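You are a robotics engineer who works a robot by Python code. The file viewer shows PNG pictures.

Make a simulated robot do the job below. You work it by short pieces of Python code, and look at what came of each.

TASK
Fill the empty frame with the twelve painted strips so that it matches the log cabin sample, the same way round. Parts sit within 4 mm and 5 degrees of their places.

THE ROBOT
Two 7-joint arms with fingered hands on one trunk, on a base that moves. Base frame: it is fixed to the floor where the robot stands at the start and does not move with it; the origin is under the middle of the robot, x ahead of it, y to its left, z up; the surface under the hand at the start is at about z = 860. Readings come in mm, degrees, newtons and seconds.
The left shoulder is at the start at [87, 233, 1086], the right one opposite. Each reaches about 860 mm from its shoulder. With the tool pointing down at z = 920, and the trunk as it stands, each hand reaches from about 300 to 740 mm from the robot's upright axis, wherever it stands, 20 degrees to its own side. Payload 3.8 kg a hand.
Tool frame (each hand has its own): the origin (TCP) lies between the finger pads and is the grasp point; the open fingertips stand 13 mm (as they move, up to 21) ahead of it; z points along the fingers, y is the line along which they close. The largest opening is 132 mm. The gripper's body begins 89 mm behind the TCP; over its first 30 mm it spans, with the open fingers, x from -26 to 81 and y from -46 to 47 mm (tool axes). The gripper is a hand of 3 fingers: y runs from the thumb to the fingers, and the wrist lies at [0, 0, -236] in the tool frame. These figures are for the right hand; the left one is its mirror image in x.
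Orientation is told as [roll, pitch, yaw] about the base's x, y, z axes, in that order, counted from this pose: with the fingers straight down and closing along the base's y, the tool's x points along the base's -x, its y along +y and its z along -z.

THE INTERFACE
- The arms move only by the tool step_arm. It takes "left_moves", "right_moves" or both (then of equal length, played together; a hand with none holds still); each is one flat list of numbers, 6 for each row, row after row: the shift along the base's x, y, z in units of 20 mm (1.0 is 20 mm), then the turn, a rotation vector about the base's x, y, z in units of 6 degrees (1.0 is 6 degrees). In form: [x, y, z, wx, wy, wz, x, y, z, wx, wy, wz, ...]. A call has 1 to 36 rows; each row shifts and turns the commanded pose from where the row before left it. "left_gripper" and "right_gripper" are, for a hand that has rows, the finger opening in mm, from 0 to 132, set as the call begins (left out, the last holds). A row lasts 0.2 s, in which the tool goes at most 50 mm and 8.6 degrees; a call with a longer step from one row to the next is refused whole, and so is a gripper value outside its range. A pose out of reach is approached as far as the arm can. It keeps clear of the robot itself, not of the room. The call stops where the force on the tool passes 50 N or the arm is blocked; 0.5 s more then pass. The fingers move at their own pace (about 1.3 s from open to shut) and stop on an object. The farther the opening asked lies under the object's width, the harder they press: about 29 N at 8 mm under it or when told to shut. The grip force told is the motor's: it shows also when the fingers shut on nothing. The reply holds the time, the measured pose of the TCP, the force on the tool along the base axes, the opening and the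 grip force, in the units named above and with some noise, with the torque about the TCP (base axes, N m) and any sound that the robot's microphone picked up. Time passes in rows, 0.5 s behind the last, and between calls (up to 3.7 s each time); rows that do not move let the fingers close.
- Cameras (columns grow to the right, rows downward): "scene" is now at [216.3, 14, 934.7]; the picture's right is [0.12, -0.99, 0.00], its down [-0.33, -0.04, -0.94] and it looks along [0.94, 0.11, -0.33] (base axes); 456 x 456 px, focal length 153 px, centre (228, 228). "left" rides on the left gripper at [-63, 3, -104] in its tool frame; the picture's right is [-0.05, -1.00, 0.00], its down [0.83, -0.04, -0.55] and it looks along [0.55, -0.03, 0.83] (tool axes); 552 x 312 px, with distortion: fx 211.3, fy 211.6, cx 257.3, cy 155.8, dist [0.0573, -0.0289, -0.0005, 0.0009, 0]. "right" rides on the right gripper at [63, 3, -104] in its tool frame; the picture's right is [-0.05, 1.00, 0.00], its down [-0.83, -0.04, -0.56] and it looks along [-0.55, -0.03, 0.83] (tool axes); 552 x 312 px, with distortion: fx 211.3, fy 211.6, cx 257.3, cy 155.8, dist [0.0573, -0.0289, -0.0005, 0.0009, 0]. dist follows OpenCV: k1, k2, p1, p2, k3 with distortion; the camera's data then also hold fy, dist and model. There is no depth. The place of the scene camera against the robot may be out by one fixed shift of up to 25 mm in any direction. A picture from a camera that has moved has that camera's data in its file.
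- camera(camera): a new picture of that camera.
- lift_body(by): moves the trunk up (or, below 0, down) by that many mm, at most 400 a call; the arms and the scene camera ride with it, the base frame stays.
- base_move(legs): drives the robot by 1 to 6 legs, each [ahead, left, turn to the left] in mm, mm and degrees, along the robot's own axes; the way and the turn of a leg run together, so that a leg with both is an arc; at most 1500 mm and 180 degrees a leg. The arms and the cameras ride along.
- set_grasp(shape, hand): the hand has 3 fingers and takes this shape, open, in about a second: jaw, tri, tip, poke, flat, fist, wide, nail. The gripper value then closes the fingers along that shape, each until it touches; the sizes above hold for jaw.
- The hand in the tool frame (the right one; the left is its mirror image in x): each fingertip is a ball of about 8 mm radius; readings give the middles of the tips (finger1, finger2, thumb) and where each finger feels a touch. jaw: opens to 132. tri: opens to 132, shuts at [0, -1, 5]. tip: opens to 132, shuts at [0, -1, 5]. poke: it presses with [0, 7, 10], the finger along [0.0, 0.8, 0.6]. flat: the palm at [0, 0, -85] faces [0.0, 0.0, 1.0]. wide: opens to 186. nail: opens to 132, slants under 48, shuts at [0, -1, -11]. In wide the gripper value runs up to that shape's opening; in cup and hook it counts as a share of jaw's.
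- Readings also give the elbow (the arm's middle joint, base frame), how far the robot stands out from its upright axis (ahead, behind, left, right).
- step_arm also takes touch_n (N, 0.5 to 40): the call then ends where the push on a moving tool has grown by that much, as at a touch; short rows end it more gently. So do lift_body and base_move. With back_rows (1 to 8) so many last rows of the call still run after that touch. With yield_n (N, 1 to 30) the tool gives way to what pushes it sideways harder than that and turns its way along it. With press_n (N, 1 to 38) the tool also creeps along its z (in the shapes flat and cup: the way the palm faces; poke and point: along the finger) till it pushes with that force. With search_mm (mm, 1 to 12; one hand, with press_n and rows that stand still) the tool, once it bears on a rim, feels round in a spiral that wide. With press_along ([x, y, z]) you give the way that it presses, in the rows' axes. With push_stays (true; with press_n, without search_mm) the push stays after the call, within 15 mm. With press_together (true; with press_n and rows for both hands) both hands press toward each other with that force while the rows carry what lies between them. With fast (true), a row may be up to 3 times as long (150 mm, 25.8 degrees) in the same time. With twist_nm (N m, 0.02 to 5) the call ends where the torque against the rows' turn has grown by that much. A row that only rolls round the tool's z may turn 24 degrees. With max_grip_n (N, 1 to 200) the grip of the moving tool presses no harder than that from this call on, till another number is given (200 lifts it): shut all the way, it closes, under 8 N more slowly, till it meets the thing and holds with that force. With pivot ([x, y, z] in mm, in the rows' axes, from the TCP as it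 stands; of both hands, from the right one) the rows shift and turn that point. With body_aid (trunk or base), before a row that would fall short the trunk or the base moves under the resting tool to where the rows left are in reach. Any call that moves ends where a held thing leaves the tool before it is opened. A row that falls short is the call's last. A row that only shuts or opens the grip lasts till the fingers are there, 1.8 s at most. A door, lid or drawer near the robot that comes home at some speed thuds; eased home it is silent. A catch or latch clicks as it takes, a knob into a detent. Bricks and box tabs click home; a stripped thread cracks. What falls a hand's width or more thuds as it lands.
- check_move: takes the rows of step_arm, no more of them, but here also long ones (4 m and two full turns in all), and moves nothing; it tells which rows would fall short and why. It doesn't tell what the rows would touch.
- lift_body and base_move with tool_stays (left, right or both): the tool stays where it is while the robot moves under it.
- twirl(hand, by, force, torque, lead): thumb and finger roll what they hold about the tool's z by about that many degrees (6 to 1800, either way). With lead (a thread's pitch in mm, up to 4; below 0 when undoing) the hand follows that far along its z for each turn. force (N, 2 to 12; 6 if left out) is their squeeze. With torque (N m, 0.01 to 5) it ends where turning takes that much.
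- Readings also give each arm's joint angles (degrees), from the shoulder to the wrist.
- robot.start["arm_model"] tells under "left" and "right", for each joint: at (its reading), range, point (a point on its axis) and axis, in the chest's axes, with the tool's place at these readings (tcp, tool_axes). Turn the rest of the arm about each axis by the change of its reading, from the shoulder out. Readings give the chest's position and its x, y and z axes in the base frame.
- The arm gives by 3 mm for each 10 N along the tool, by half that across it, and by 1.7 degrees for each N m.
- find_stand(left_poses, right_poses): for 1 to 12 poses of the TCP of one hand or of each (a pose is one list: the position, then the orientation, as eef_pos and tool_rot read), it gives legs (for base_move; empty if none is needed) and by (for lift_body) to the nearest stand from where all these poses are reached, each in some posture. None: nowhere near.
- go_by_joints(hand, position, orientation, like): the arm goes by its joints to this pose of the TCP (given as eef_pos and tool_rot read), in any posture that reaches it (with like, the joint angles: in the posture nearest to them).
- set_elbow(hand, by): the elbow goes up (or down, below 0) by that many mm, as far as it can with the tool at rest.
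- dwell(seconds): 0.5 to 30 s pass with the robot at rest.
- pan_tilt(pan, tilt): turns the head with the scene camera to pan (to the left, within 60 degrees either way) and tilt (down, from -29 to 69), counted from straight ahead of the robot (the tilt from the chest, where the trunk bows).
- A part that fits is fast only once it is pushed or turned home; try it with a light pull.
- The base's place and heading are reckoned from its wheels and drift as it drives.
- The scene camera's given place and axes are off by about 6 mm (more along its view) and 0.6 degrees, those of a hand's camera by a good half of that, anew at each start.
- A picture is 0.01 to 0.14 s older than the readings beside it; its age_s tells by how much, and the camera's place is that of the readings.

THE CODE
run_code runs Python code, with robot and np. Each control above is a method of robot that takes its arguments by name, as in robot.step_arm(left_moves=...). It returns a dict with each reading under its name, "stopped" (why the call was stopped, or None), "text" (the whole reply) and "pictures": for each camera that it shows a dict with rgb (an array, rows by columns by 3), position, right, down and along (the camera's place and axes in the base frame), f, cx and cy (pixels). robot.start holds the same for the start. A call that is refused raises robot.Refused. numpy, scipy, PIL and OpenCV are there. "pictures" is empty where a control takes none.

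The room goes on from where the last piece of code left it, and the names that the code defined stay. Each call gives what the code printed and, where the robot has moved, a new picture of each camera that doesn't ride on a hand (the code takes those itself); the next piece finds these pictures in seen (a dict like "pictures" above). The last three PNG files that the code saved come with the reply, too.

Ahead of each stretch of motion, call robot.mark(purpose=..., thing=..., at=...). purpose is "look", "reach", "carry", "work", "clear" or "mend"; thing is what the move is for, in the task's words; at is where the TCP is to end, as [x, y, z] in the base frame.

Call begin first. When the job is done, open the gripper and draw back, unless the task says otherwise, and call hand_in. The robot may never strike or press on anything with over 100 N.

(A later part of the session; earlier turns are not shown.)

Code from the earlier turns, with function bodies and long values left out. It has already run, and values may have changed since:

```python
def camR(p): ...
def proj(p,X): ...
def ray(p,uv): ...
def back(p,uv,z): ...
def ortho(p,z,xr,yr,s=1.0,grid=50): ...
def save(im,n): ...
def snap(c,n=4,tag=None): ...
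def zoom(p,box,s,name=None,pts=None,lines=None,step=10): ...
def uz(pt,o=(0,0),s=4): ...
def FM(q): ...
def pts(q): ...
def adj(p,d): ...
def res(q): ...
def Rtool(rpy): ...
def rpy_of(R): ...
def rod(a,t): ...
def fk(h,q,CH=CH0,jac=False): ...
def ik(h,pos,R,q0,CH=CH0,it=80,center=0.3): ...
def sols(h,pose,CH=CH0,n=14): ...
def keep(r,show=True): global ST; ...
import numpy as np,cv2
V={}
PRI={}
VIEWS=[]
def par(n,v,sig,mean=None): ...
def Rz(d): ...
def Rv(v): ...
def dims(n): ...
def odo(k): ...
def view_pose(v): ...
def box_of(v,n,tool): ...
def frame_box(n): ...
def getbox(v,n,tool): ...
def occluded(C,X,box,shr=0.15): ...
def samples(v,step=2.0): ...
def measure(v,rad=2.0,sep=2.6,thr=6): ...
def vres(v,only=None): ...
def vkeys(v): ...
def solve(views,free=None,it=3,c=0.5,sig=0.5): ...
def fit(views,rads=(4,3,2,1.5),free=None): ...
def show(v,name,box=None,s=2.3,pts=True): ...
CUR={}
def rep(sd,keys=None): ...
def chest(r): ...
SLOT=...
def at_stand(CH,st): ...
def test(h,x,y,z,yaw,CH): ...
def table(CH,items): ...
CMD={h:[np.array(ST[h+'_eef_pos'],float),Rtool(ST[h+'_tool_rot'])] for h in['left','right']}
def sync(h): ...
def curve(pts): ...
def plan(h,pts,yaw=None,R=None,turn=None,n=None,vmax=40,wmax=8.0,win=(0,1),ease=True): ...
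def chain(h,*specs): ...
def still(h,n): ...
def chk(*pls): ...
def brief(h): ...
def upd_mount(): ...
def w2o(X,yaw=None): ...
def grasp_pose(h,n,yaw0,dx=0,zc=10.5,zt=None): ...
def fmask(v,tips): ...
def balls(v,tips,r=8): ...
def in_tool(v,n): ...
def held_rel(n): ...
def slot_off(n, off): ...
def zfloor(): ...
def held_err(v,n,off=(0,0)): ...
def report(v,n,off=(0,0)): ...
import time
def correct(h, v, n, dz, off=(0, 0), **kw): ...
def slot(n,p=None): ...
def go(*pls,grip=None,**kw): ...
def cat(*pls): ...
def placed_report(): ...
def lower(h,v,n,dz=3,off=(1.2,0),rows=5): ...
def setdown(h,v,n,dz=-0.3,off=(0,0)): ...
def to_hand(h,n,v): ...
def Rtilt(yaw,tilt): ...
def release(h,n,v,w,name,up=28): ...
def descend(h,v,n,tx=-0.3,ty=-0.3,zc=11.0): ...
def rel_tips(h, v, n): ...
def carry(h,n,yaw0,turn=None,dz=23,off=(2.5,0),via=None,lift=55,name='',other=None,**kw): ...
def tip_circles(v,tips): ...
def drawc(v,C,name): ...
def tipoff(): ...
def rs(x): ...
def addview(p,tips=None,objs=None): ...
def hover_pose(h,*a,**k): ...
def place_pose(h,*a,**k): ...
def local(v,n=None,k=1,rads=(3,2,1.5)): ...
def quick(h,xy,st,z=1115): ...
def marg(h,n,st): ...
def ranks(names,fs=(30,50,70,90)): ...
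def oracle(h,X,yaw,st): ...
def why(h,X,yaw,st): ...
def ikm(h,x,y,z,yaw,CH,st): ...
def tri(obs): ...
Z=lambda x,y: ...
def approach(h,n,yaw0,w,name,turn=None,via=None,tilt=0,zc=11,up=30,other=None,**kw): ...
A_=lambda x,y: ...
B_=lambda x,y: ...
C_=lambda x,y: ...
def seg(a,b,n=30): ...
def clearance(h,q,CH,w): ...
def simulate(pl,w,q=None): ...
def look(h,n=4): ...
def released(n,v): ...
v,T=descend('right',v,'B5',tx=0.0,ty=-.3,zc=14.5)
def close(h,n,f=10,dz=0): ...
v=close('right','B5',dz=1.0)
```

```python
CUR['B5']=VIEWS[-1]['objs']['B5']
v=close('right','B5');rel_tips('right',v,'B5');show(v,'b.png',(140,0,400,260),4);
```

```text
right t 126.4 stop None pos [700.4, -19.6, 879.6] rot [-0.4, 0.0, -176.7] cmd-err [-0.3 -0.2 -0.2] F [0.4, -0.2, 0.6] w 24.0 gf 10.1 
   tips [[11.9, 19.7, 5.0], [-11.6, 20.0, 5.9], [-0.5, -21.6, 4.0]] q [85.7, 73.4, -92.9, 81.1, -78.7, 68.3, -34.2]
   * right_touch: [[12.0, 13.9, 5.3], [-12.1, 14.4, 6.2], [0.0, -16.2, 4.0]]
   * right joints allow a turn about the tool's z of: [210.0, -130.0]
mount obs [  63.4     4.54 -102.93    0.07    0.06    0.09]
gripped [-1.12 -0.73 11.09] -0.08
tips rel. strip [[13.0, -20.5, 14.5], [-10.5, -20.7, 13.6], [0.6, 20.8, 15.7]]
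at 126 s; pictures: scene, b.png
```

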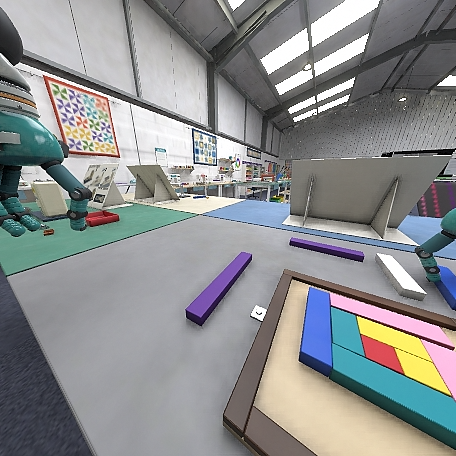

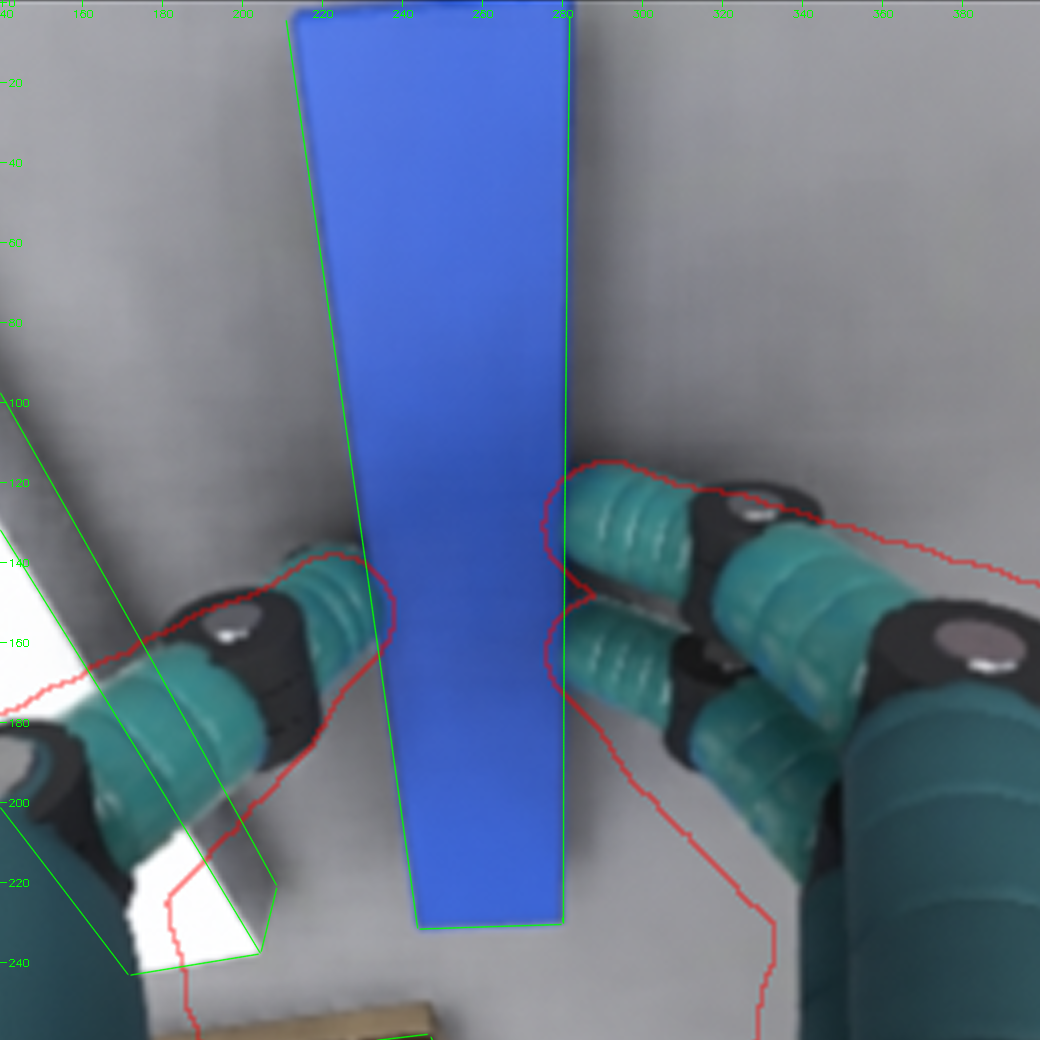

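```python
PRI[CUR['B5'][1]][1][:]=[.7,.7,.3,.25,.7,1.0]
v=carry('right','B5',283,turn=99,name='long blue strip',off=(4.5,0),dz=25,lift=50,vmax=36,win=(.2,.95),via=[[600,20,938]])
if v: rel_tips('right',v,'B5');show(v,'a.png');placed_report()
```

```text
to [362.9  73.  912.7] [  0.    0.  -78.1]
20 rows: every row is in reach
right t 130.8 stop None pos [361.5, 73.1, 913.2] rot [-0.3, 0.0, -78.3] cmd-err [-1.4  0.1  0.5] F [-0.9, -0.2, 0.5] w 24.5 gf 10.0 
   tips [[12.1, 18.9, 4.6], [-11.9, 19.8, 6.7], [-0.5, -21.6, 4.0]] q [97.6, 58.9, -91.8, 136.7, -94.2, 71.8, -57.9]
   * right_touch: [[12.1, 14.1, 5.0], [-10.9, 13.1, 6.1], [0.0, -17.1, 4.0]]
   * right joints allow a turn about the tool's z of: [230.0, -110.0]
mount obs [  61.9     4.83 -102.53    0.1    -0.01    0.14]
B5 err (a,b,z) [-4.91 -3.28 24.88] yaw -0.51 tilt [ 0.13 -0.09] in hand [-1.12 -0.82 11.13 -0.    0.17  0.37]
tips rel. strip [[13.3, -19.7, 14.9], [-10.7, -20.7, 12.8], [0.5, 20.7, 15.7]]
Y1 [-0.1   0.39] 0.11 | Y2 [-0.1  -0.32] -0.48 | T2 [-0.23 -0.61] 0.23 | T3 [-0.54 -0.09] -0.66 | P3 [-1.34  0.4 ] -0.23 | P4 [ 4.17 -0.56] 1.23 | B4 [0.95 0.2 ] -0.27 |
at 131 s; pictures: scene, a.png
```

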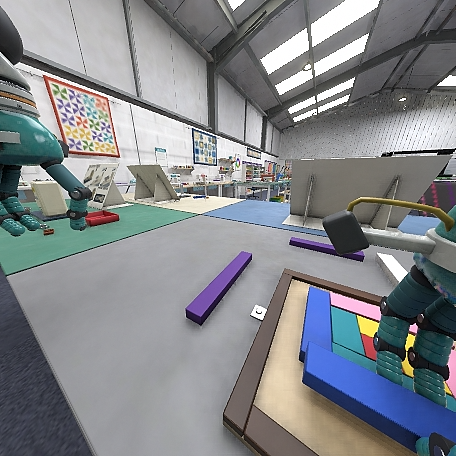

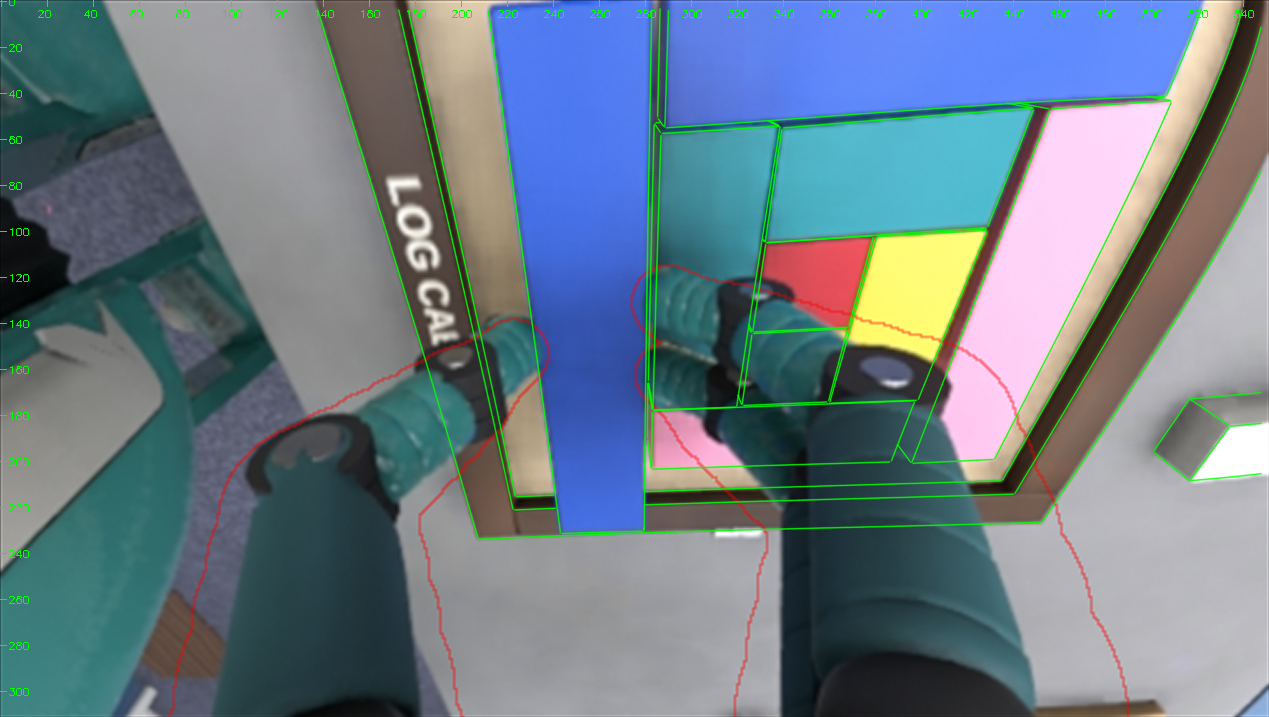

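```python
v=lower('right',v,'B5',13.6,(3,0),rows=3);placed_report();rel_tips('right',v,'B5')
show(v,'b.png',(140,0,460,260),4);
```

```text
right t 131.8 stop None pos [364.9, 77.0, 902.4] rot [-0.2, 0.1, -77.9] cmd-err [0.8 0.4 1. ] F [-0.3, 0.3, 2.2] w 24.5 gf 10.0 
   tips [[12.1, 18.9, 4.6], [-11.9, 19.8, 6.7], [-0.5, -21.6, 4.0]] q [96.3, 57.7, -92.5, 135.4, -95.9, 71.4, -58.4]
   * right_touch: [[11.7, 13.6, 4.7], [-12.2, 15.0, 8.1], [0.6, -16.3, 4.2]]
   * right joints allow a turn about the tool's z of: [230.0, -110.0]
mount obs [  61.93    3.06 -102.3     0.04   -0.12    0.03]
B5 err (a,b,z) [-1.71  0.48 13.91] yaw -0.14 tilt [ 0.15 -0.04] in hand [-1.12 -0.84 11.11 -0.    0.1   0.39]
Y1 [-0.1   0.39] 0.11 | Y2 [ 0.23 -0.33] -0.56 | T2 [ 0.24 -0.62] 0.33 | T3 [-0.77 -0.09] -0.52 | P3 [-1.34 -0.01] -0.07 | P4 [ 4.53 -0.6 ] 1.27 | B4 [1.4  0.12] -0.2 | 
tips rel. strip [[13.3, -19.7, 14.9], [-10.7, -20.7, 12.8], [0.5, 20.7, 15.7]]
at 132 s; pictures: scene, b.png
```

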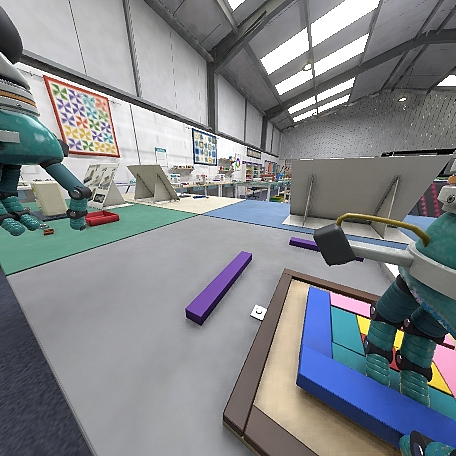

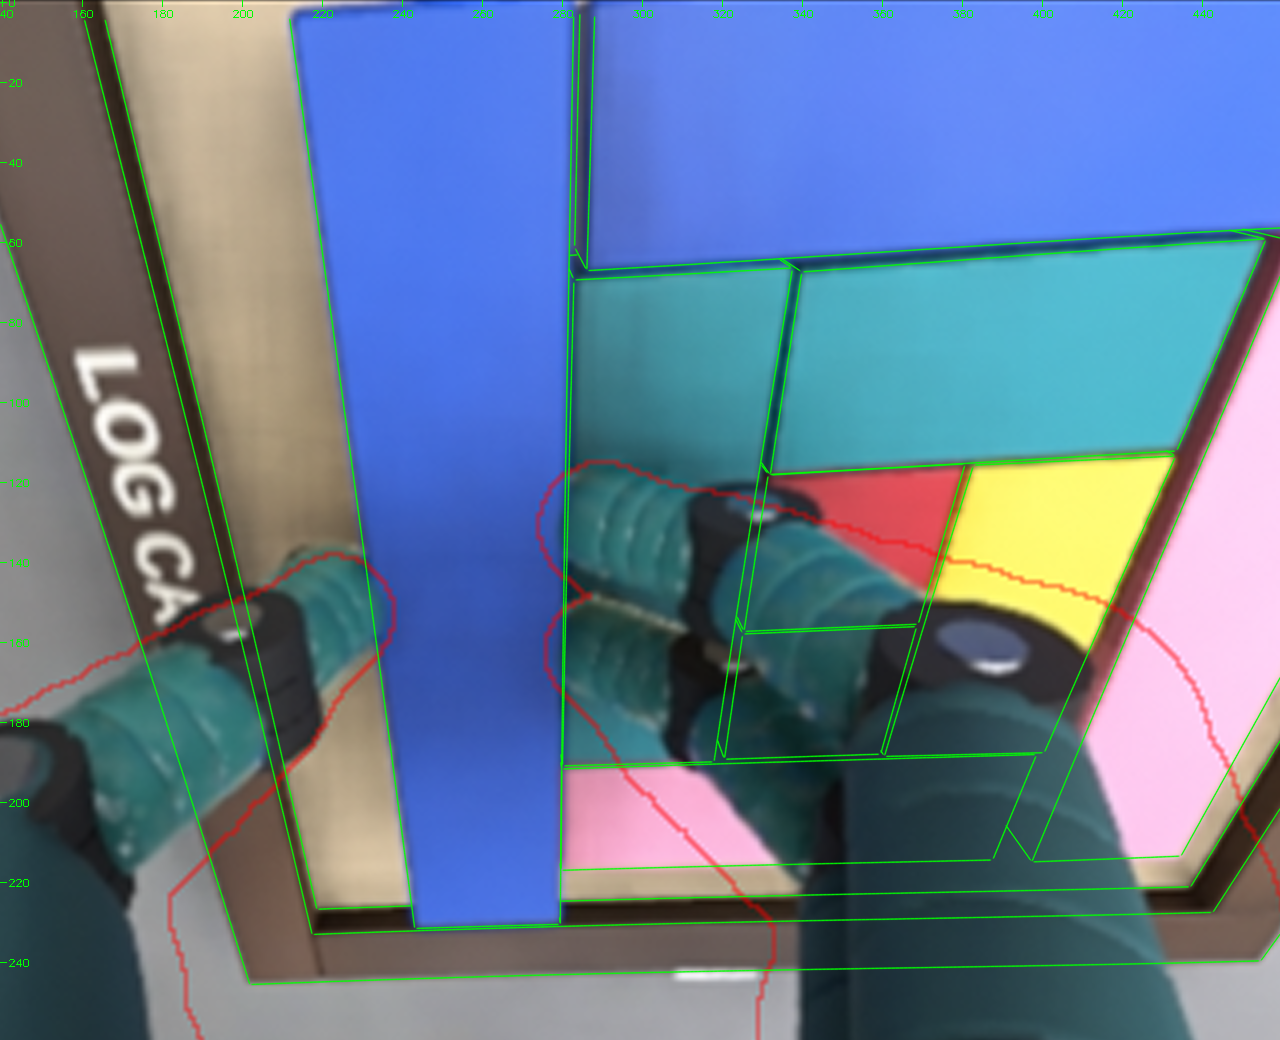

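```python
BK={k:x.copy() for k,x in V.items()}
G1=[w for w in VIEWS if any(o_[1].endswith('_g') for o_ in w['objs'].values())]
print(len(VIEWS),[w['pert'] for w in G1])
for m in SLOT:
    if CUR[m][0]=='floor': PRI[CUR[m][1]][1][:]=[1.5,1.5,1]
for k in V:
    if k.endswith('_f') and k!='R_f': PRI[k][1][:]=[1.5,1.5,1]
near=[w for w in VIEWS if w['hand']=='right' and np.linalg.norm(view_pose(w)[1][1][:2]-V['frame'][:2])<130 and w not in G1]
print([w['pert'] for w in near])
sel=[w for i,w in enumerate(VIEWS) if w in G1 or i in(1,2,4,5,7,9,12,15,16,22,23,30,31,32,34,38,39,41,42,44,45)]
```

```text
67 ['v60', 'v61', 'v62', 'v63', 'v64', 'v65', 'v66']
Traceback (most recent call last):
  File "code74", line 9, in <module>
    near=[w for w in VIEWS if w['hand']=='right' and np.linalg.norm(view_pose(w)[1][1][:2]-V['frame'][:2])<130 and w not in G1]
                                                                                                                   ^^^^^^^^^^^
ValueError: The truth value of an array with more than one element is ambiguous. Use a.any() or a.all()
at 132 s; pictures: none, as the robot has not moved
```

```python
isin=lambda w,L:any(w is x for x in L)
for w in VIEWS[28:]:
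    q,tool=view_pose(w);print(w['pert'],w['hand'][0],tool[1].round(0),rpy_of(tool[0]).round(0)[2],[n for n,o_ in w['objs'].items() if o_[0]=='hand'],end=' | ')
near=[w for w in VIEWS[33:60] if w['hand']=='right' and np.linalg.norm(view_pose(w)[1][1][:2]-V['frame'][:2])<130]
sel=[VIEWS[i] for i in(1,2,4,5,7,9,12,15)]+near[::1]+[VIEWS[60],VIEWS[61],VIEWS[65],VIEWS[66]]
print('\n',len(sel))
for w in sel[:8]:
    for n,o_ in list(w['objs'].items()):
        if o_[1]=='Y1_f': w['skip']=('Y1',)
t0=time.time();sd=fit(sel,(1.5,1.5));print(time.time()-t0)
rep(sd,['R_f','camright','frame','fd','strip','z','odo1']);placed_report();print([np.sqrt(np.mean(vres(w)**2)).round(2).item() for w in sel])
report(v,'B5');rel_tips('right',v,'B5');
```

```text
v28 l [427. 129. 889.] 102.0 ['T2'] | v29 l [432. 124. 885.] 102.0 ['T2'] | v30 l [433. 122. 914.] 102.0 [] | v31 r [ 440. -162.  905.] -115.0 [] | v32 r [ 439. -162.  875.] -115.0 [] | v33 r [ 439. -162.  875.] -115.0 [] | v34 r [391.  82. 905.] -167.0 ['T3'] | v35 r [393.  82. 886.] -167.0 ['T3'] | v36 r [393.  82. 886.] -167.0 ['T3'] | v37 r [394.  83. 884.] -167.0 ['T3'] | v38 r [393.  83. 911.] -167.0 [] | v39 r [ 411. -362.  904.] 99.0 [] | v40 r [ 410. -361.  876.] 99.0 [] | v41 r [ 410. -360.  876.] 99.0 [] | v42 r [427. 159. 907.] 103.0 ['B4'] | v43 r [423. 158. 887.] 103.0 ['B4'] | v44 r [426. 154. 885.] 103.0 ['B4'] | v45 r [426. 154. 913.] 103.0 [] | v46 r [521.  94. 963.] 117.0 [] | v47 r [ 814. -100.  905.] 102.0 [] | v48 r [ 814. -100.  878.] 102.0 [] | v49 r [ 814. -100.  878.] 102.0 [] | v50 r [437.  29. 909.] 104.0 ['P3'] | v51 r [435.  30. 891.] 103.0 ['P3'] | v52 r [433.  33. 887.] 103.0 ['P3'] | v53 r [433.  33. 914.] 103.0 [] | v54 r [ 668. -150.  907.] -97.0 [] | v55 r [ 666. -146.  877.] -97.0 [] | v56 r [ 666. -146.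  878.] -97.0 [] | v57 r [491.  87. 911.] -167.0 ['P4'] | v58 r [488.  89. 900.] -167.0 ['P4'] | v59 r [486.  90. 902.] -167.0 ['P4'] | v60 r [486.  89. 922.] -167.0 [] | v61 r [698. -11. 906.] -175.0 [] | v62 r [700. -11. 878.] -176.0 [] | v63 r [699. -11. 879.] -176.0 [] | v64 r [700. -11. 879.] -176.0 [] | v65 r [362.  75. 913.] -77.0 ['B5'] | v66 r [364.  80. 902.] -77.0 ['B5'] | 
 29
56.15927577018738
R_f [423.18  91.7   13.05] +- [0.24 0.25 0.22]
camright [ 4.78  0.04 -2.45  0.14 -0.01  0.2 ] +- [0.21 0.21 0.19 0.02 0.04 0.06]
frame [423.21  91.55  12.77] +- [0.24 0.24 0.07]
fd [211.53 249.4 ] +- [0.24 0.28]
strip [29.16 16.94 29.94] +- [0.04 0.03 0.04]
z [859.44   8.58   7.36] +- [0.22 0.07 0.03]
odo1 [-1.77  5.71  0.87] +- [0.35 0.35 0.04]
Y1 [0.29 0.18] 0.07 | Y2 [ 0.09 -0.55] -0.49 | T2 [ 0.01 -0.61] 0.51 | T3 [-0.68 -0.05] -0.21 | P3 [-0.66  0.43] 0.15 | P4 [ 4.34 -0.51] 1.2 | B4 [1.11 0.2 ] -0.21 | 
[0.29, 0.25, 0.23, 0.2, 0.2, 0.23, 0.28, 0.26, 0.24, 0.24, 0.24, 0.25, 0.22, 0.28, 0.3, 0.27, 0.25, 0.25, 0.36, 0.4, 0.39, 0.34, 0.36, 0.35, 0.44, 0.34, 0.45, 0.33, 0.3]
B5 err (a,b,z) [-1.82  0.61 13.67] yaw -0.07 tilt [ 0.26 -0.1 ] in hand [-1.12 -0.74 11.15 -0.    0.22  0.35]
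tips rel. strip [[13.3, -19.6, 14.9], [-10.7, -20.6, 12.9], [0.5, 20.8, 15.7]]
at 132 s; pictures: none, as the robot has not moved
```

```python
par('intright',[0,0,0,0],[3,3,3,.02]);par('intleft',[0,0,0,0],[3,3,3,.02])
_vp=view_pose
def view_pose(v):
    q,tool=_vp(v)
    if v['hand']:
        d=V['int'+v['hand']];s_=1+d[0]/211.3;q['f']=q['f']*s_;q['fy']=q['fy']*s_;q['cx']=q['cx']+d[1];q['cy']=q['cy']+d[2];q['dist']=q['dist']+[d[3]*1,0,0,0,0]
    return q,tool
_vk=vkeys
def vkeys(v): return _vk(v)+(['int'+v['hand']] if v['hand'] else [])
t0=time.time();sd=fit(sel,(1.5,1.5));print(time.time()-t0)
rep(sd,['R_f','camright','intright','intleft','frame','fd','strip','z','odo1']);placed_report();print([np.sqrt(np.mean(vres(w)**2)).round(2).item() for w in sel])
report(v,'B5');rel_tips('right',v,'B5')
def resplot(w,name,s=2.3,k=15):
    im=zoom(w['p'],(0,0,552,312),s,step=0);r=vres(w);uv=np.concatenate([m['uv'] for m in w['M'].values()]);nr=np.concatenate([m['nr'] for m in w['M'].values()])
    for a_,n_,e in list(zip(uv,nr,r))[::3]:
        p=(a_+.5)*s;cv2.line(im,tuple(np.round(p).astype(int).tolist()),tuple(np.round(p-n_*e*k*s).astype(int).tolist()),(0,255,0),1)
    save(im,name)
resplot(VIEWS[60],'a.png');resplot(VIEWS[66],'b.png');resplot(VIEWS[53],'c.png')
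```

```text
47.26095414161682
R_f [423.11  91.79  13.05] +- [0.24 0.26 0.22]
camright [ 4.68 -0.33 -2.15  0.28 -0.06  0.23] +- [0.24 0.22 0.23 0.06 0.05 0.06]
intright [-0.43 -0.72 -0.7   0.  ] +- [0.33 0.13 0.23 0.  ]
intleft [ 1.61 -0.13 -0.94 -0.  ] +- [0.81 0.49 0.61 0.  ]
frame [423.19  91.61  12.78] +- [0.24 0.24 0.08]
fd [211.55 249.35] +- [0.26 0.31]
strip [29.16 16.9  29.94] +- [0.04 0.03 0.04]
z [859.62   8.54   7.37] +- [0.23 0.08 0.03]
odo1 [-1.74  5.76  0.88] +- [0.35 0.35 0.04]
Y1 [0.29 0.12] 0.06 | Y2 [ 0.08 -0.63] -0.47 | T2 [-0.06 -0.58] 0.39 | T3 [-0.16  0.06] -0.66 | P3 [-0.67  0.4 ] 0.13 | P4 [ 4.32 -0.51] 1.16 | B4 [1.14 0.22] -0.22 | 
[0.26, 0.24, 0.24, 0.19, 0.19, 0.21, 0.28, 0.26, 0.23, 0.22, 0.22, 0.23, 0.2, 0.27, 0.28, 0.26, 0.24, 0.25, 0.41, 0.42, 0.44, 0.4, 0.36, 0.34, 0.38, 0.36, 0.45, 0.3, 0.29]
B5 err (a,b,z) [-1.8   0.75 13.64] yaw -0.04 tilt [ 0.25 -0.09] in hand [-1.12 -0.8  11.17 -0.01  0.24  0.3 ]
tips rel. strip [[13.3, -19.7, 14.9], [-10.7, -20.7, 12.9], [0.6, 20.8, 15.7]]
at 132 s; pictures: a.png, b.png, c.png
```

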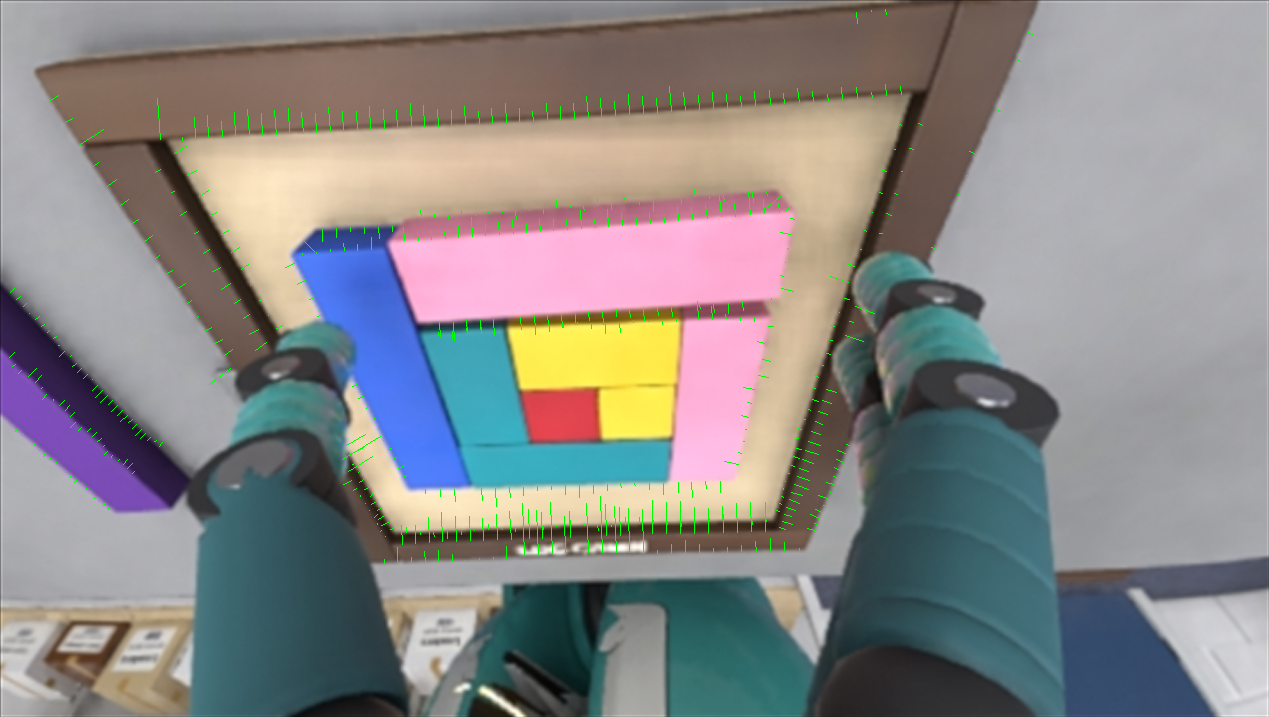

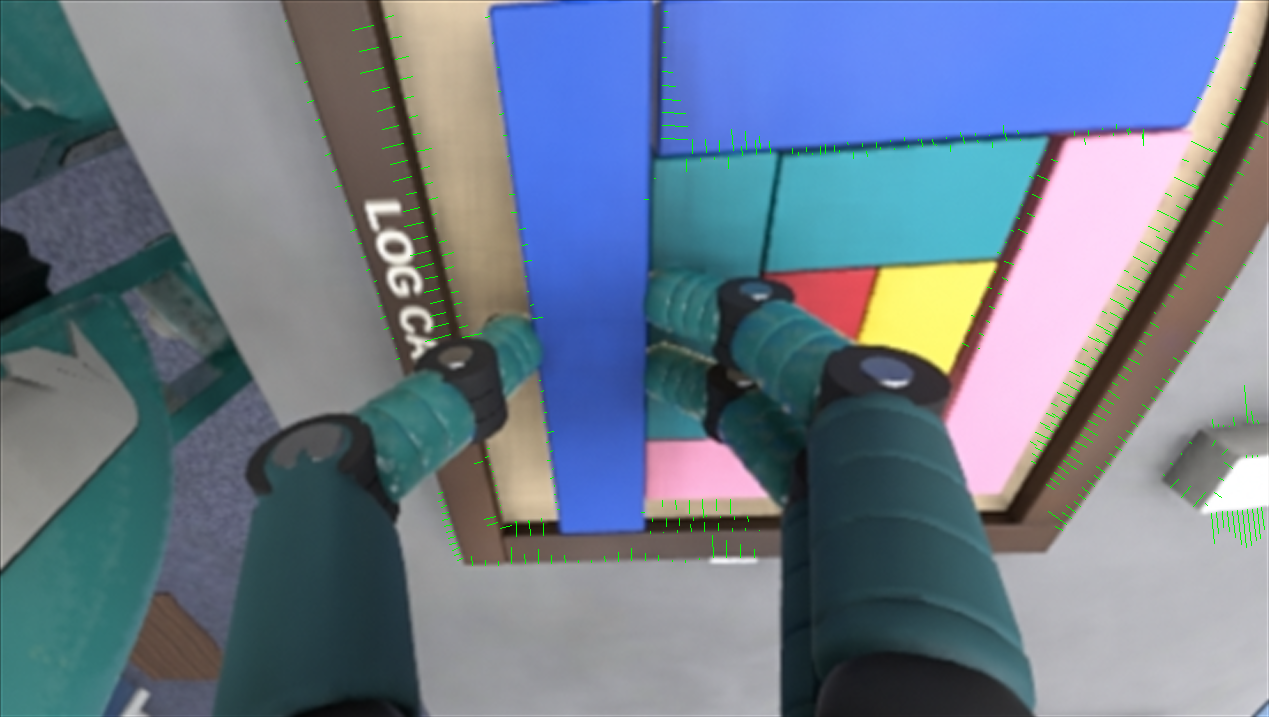

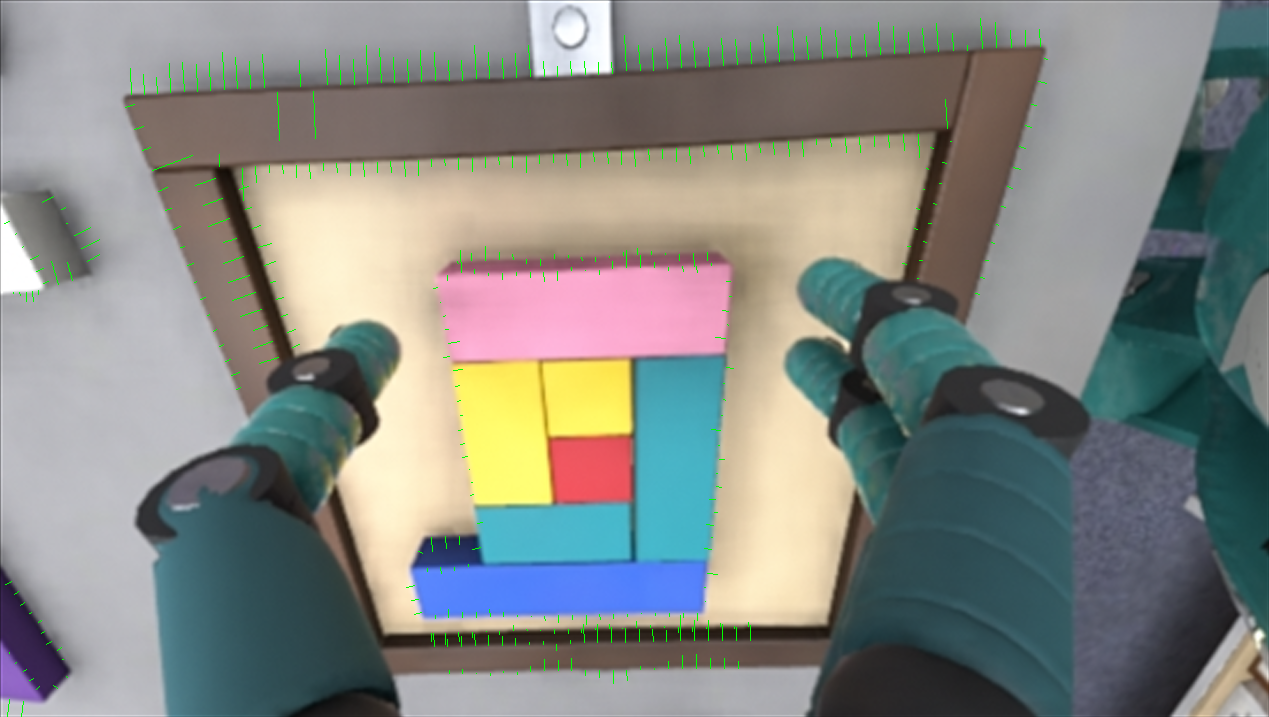

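```python
X,R=correct('right',v,'B5',14.2,(-0.7,0.0));p0=CMD['right'][0]
go(plan('right',[[p0[0],p0[1],X[2]],X],R=R,n=3,ease=False),touch_n=3)
v=look('right');local(v,'B5');report(v,'B5');placed_report();show(v,'b.png',(140,0,460,260),4);
```

```text
right t 132.7 stop None pos [366.3, 76.7, 901.8] rot [-0.3, 0.1, -77.9] cmd-err [-0.4  0.3 -0.1] F [0.0, 0.1, -0.2] w 24.5 gf 9.9 
   tips [[12.1, 18.9, 4.6], [-11.9, 19.8, 6.7], [-0.5, -21.6, 4.0]] q [96.3, 58.0, -92.5, 135.3, -95.8, 71.4, -58.8]
   * right_touch: [[10.7, 14.3, 4.7], [-10.8, 12.8, 6.1], [-0.2, -16.2, 4.3]]
   * right joints allow a turn about the tool's z of: [230.0, -110.0]
mount obs [  60.05    3.08 -104.21   -0.      0.04    0.07]
B5 err (a,b,z) [-0.3  -0.37 14.42] yaw -0.12 tilt [0.25 0.  ] in hand [-1.28 -0.81 11.12  0.04  0.24  0.38]
Y1 [0.29 0.12] 0.06 | Y2 [ 0.16 -0.63] -0.47 | T2 [ 0.03 -0.65] 0.41 | T3 [-0.16  0.06] -0.66 | P3 [-0.67  0.08] 0.21 | P4 [ 4.46 -0.59] 1.31 | B4 [1.18 0.09] -0.21 |
at 133 s; pictures: scene, b.png
```

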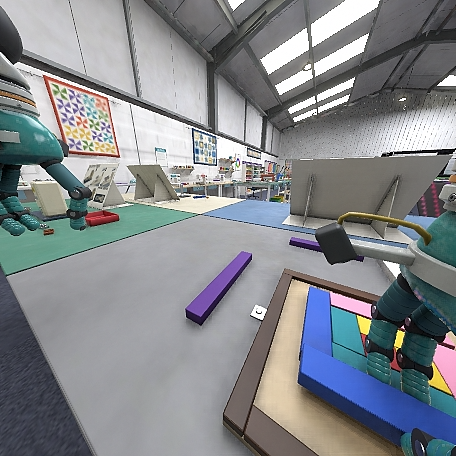

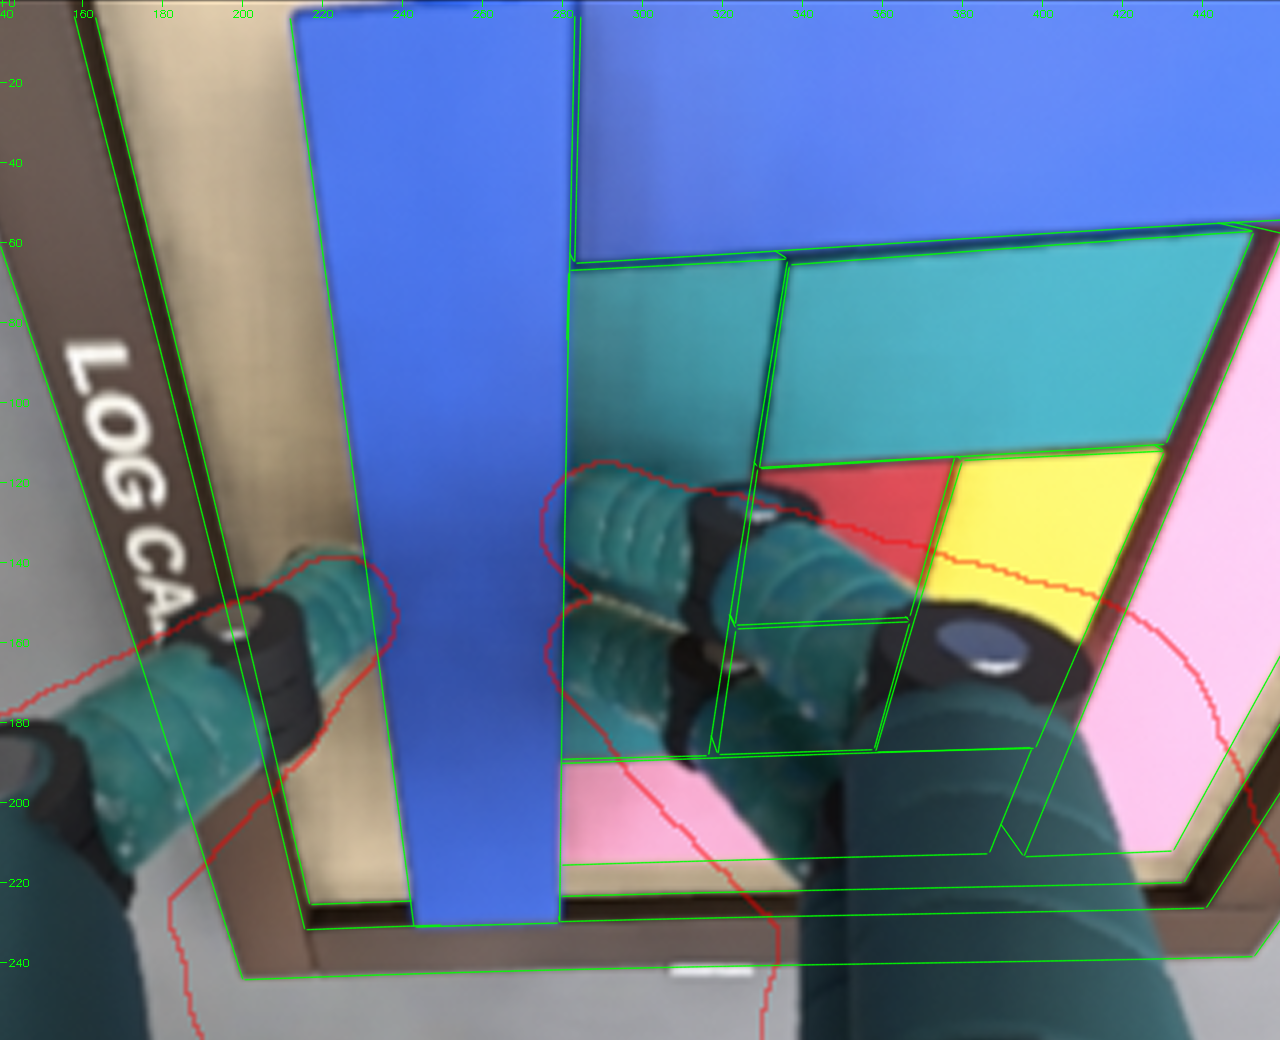

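```python
robot.mark(purpose='clear',thing='long blue strip',at=(CMD['right'][0]+[0,0,20]).round(1).tolist())
go(still('right',1),max_grip_n=1.5)
v2=look('right');PRI[CUR['B5'][1]][1][:]=[1,1,1,.5,1,1];local(v2,'B5');report(v2,'B5')
v=release('right','B5',v2,42,'long blue strip',up=20);show(v,'a.png',(140,0,460,260),4);zoom(v['p'],(140,0,460,260),4,'b.png');
```

```text
right t 133.3 stop None pos [366.3, 76.8, 902.0] rot [-0.3, 0.1, -77.8] cmd-err [-0.4  0.4  0.1] F [0.2, 0.2, 0.0] w 24.5 gf 2.5 
   tips [[13.1, 20.0, 4.8], [-11.7, 20.6, 6.2], [-0.5, -21.6, 4.0]] q [96.3, 58.0, -92.4, 135.3, -95.7, 71.4, -58.8]
   * right_touch: [[11.4, 14.0, 5.0], [-11.2, 14.3, 6.0], [0.7, -16.2, 4.2]]
   * right joints allow a turn about the tool's z of: [230.0, -110.0]
mount obs [  59.95    3.17 -104.21    0.01   -0.01    0.16]
B5 err (a,b,z) [-0.01 -0.25 13.93] yaw -0.04 tilt [ 0.24 -0.06] in hand [-1.12 -0.56 11.79 -0.01  0.21  0.31]
right t 135.5 stop None pos [368.1, 77.4, 924.6] rot [-0.2, 0.1, -77.8] cmd-err [1.4 1.  2.7] F [-0.2, 0.0, 1.3] w 40.2 gf 0.0 
   tips [[11.4, 27.4, 6.7], [-12.8, 28.8, 4.6], [0.0, -30.5, 4.7]] q [98.4, 59.4, -90.4, 135.9, -91.9, 72.6, -59.8]
   * right joints allow a turn about the tool's z of: [230.0, -110.0]
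mount obs [  61.69    3.32 -102.6     0.02   -0.06   -0.02]
Y1 [0.29 0.12] 0.06 | Y2 [ 0.18 -0.63] -0.45 | T2 [ 0.02 -0.77] 0.49 | T3 [-0.16  0.06] -0.66 | P3 [-0.67 -0.12] 0.19 | P4 [ 4.46 -0.67] 1.38 | B4 [1.24 0.06] -0.22 | B5 [-5.45 -0.47] -1.27 |
at 136 s; pictures: scene, a.png, b.png
```

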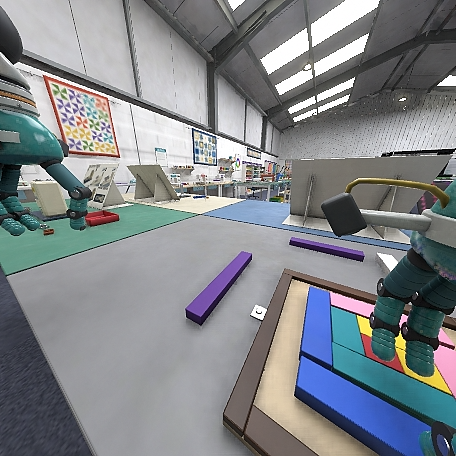

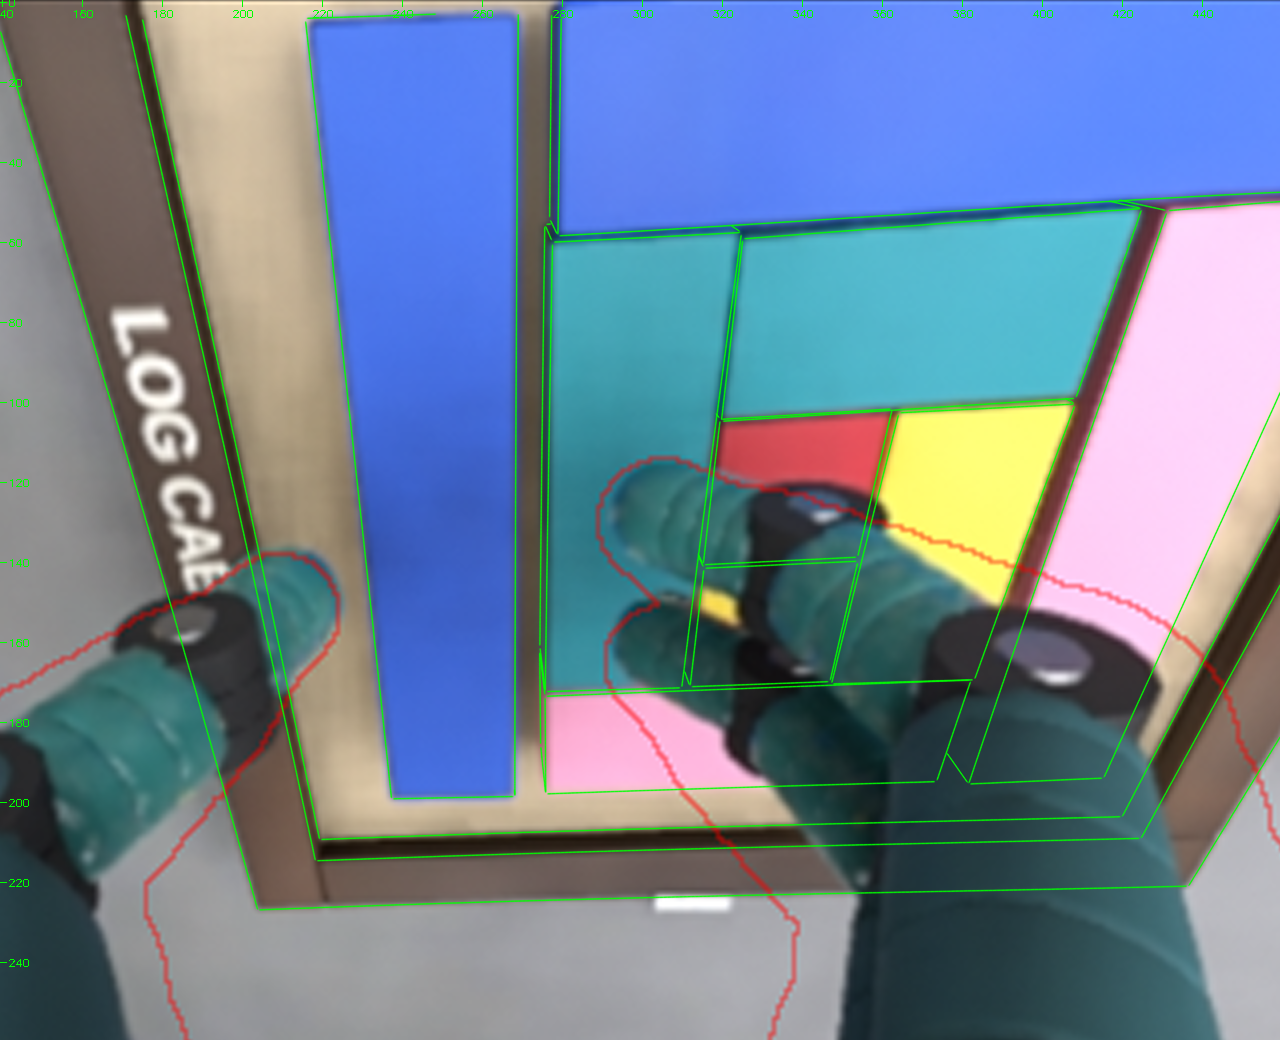

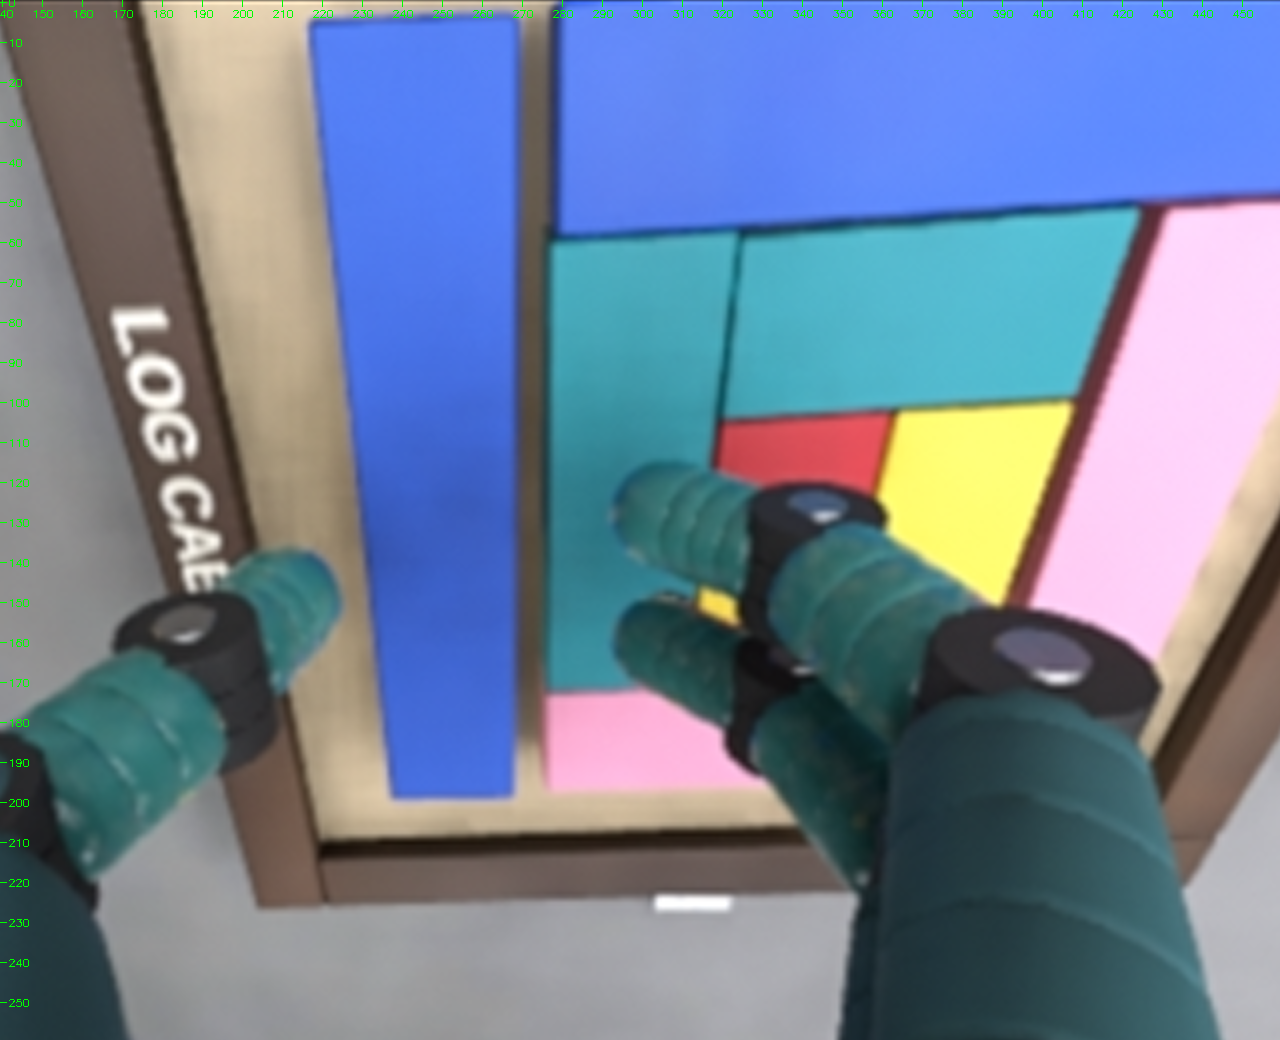

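```python
X,R=hover_pose('right','W6',285,zc=16.5,up=26);p0=CMD['right'][0];print(X)
pl=plan('right',[p0+[15,-30,20],[500,-180,945],X+[-12,30,35],X],R=R,vmax=42)
simulate(cat(pl,dict(h='right',rows=np.array([[0,0,-1.3,0,0,0]]),end=None)),54)
if chk(pl):
    robot.mark(purpose='reach',thing='long white strip',at=(X-[0,0,26]).round(1).tolist())
    go(pl,grip=54);print(clearance('right',ST['right_joint angles'],chest(ST),54))
    v=look('right');local(v,'W6',rads=(6,4,3,2,1.5));rel_tips('right',v,'W6');print(V[v['pert']],V['W6_t']);show(v,'a.png')
```

```text
[ 549.47793882 -346.70566156  906.81533693]
min clearance {'fore': 158, 'wrist': 117, 'palm': 79, 'cam': 117, 'fing': 30} end q [  85.  128. -115.  115.  -82.   53. -160.] elbow [ 333. -456. 1292.]
16 rows: every row is in reach
right t 139.9 stop None pos [550.4, -345.5, 907.3] rot [-0.2, -0.1, -76.5] cmd-err [0.9 1.2 0.5] F [-0.3, 0.0, -0.3] w 52.7 gf 0.1 
   tips [[11.7, 35.3, 4.9], [-12.2, 34.9, 5.0], [0.1, -35.5, 4.9]] q [102.3, 133.5, -121.2, 115.5, -85.8, 66.1, -160.2]
   * right joints allow a turn about the tool's z of: [330.0, -10.0]
{'fore': 172, 'wrist': 131, 'palm': 93, 'cam': 133, 'fing': 41}
mount obs [  61.18    2.34 -103.82    0.04    0.06   -0.08]
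tips rel. strip [[9.7, -36.0, 42.0], [-14.2, -35.5, 41.9], [-1.5, 34.9, 42.3]]
[ 0.02647145 -0.00147407 -0.986724   -0.01129545 -0.01214796 -0.00004965] [ 554.04088005 -338.75944955  104.7908481 ]
at 140 s; pictures: scene, a.png
```

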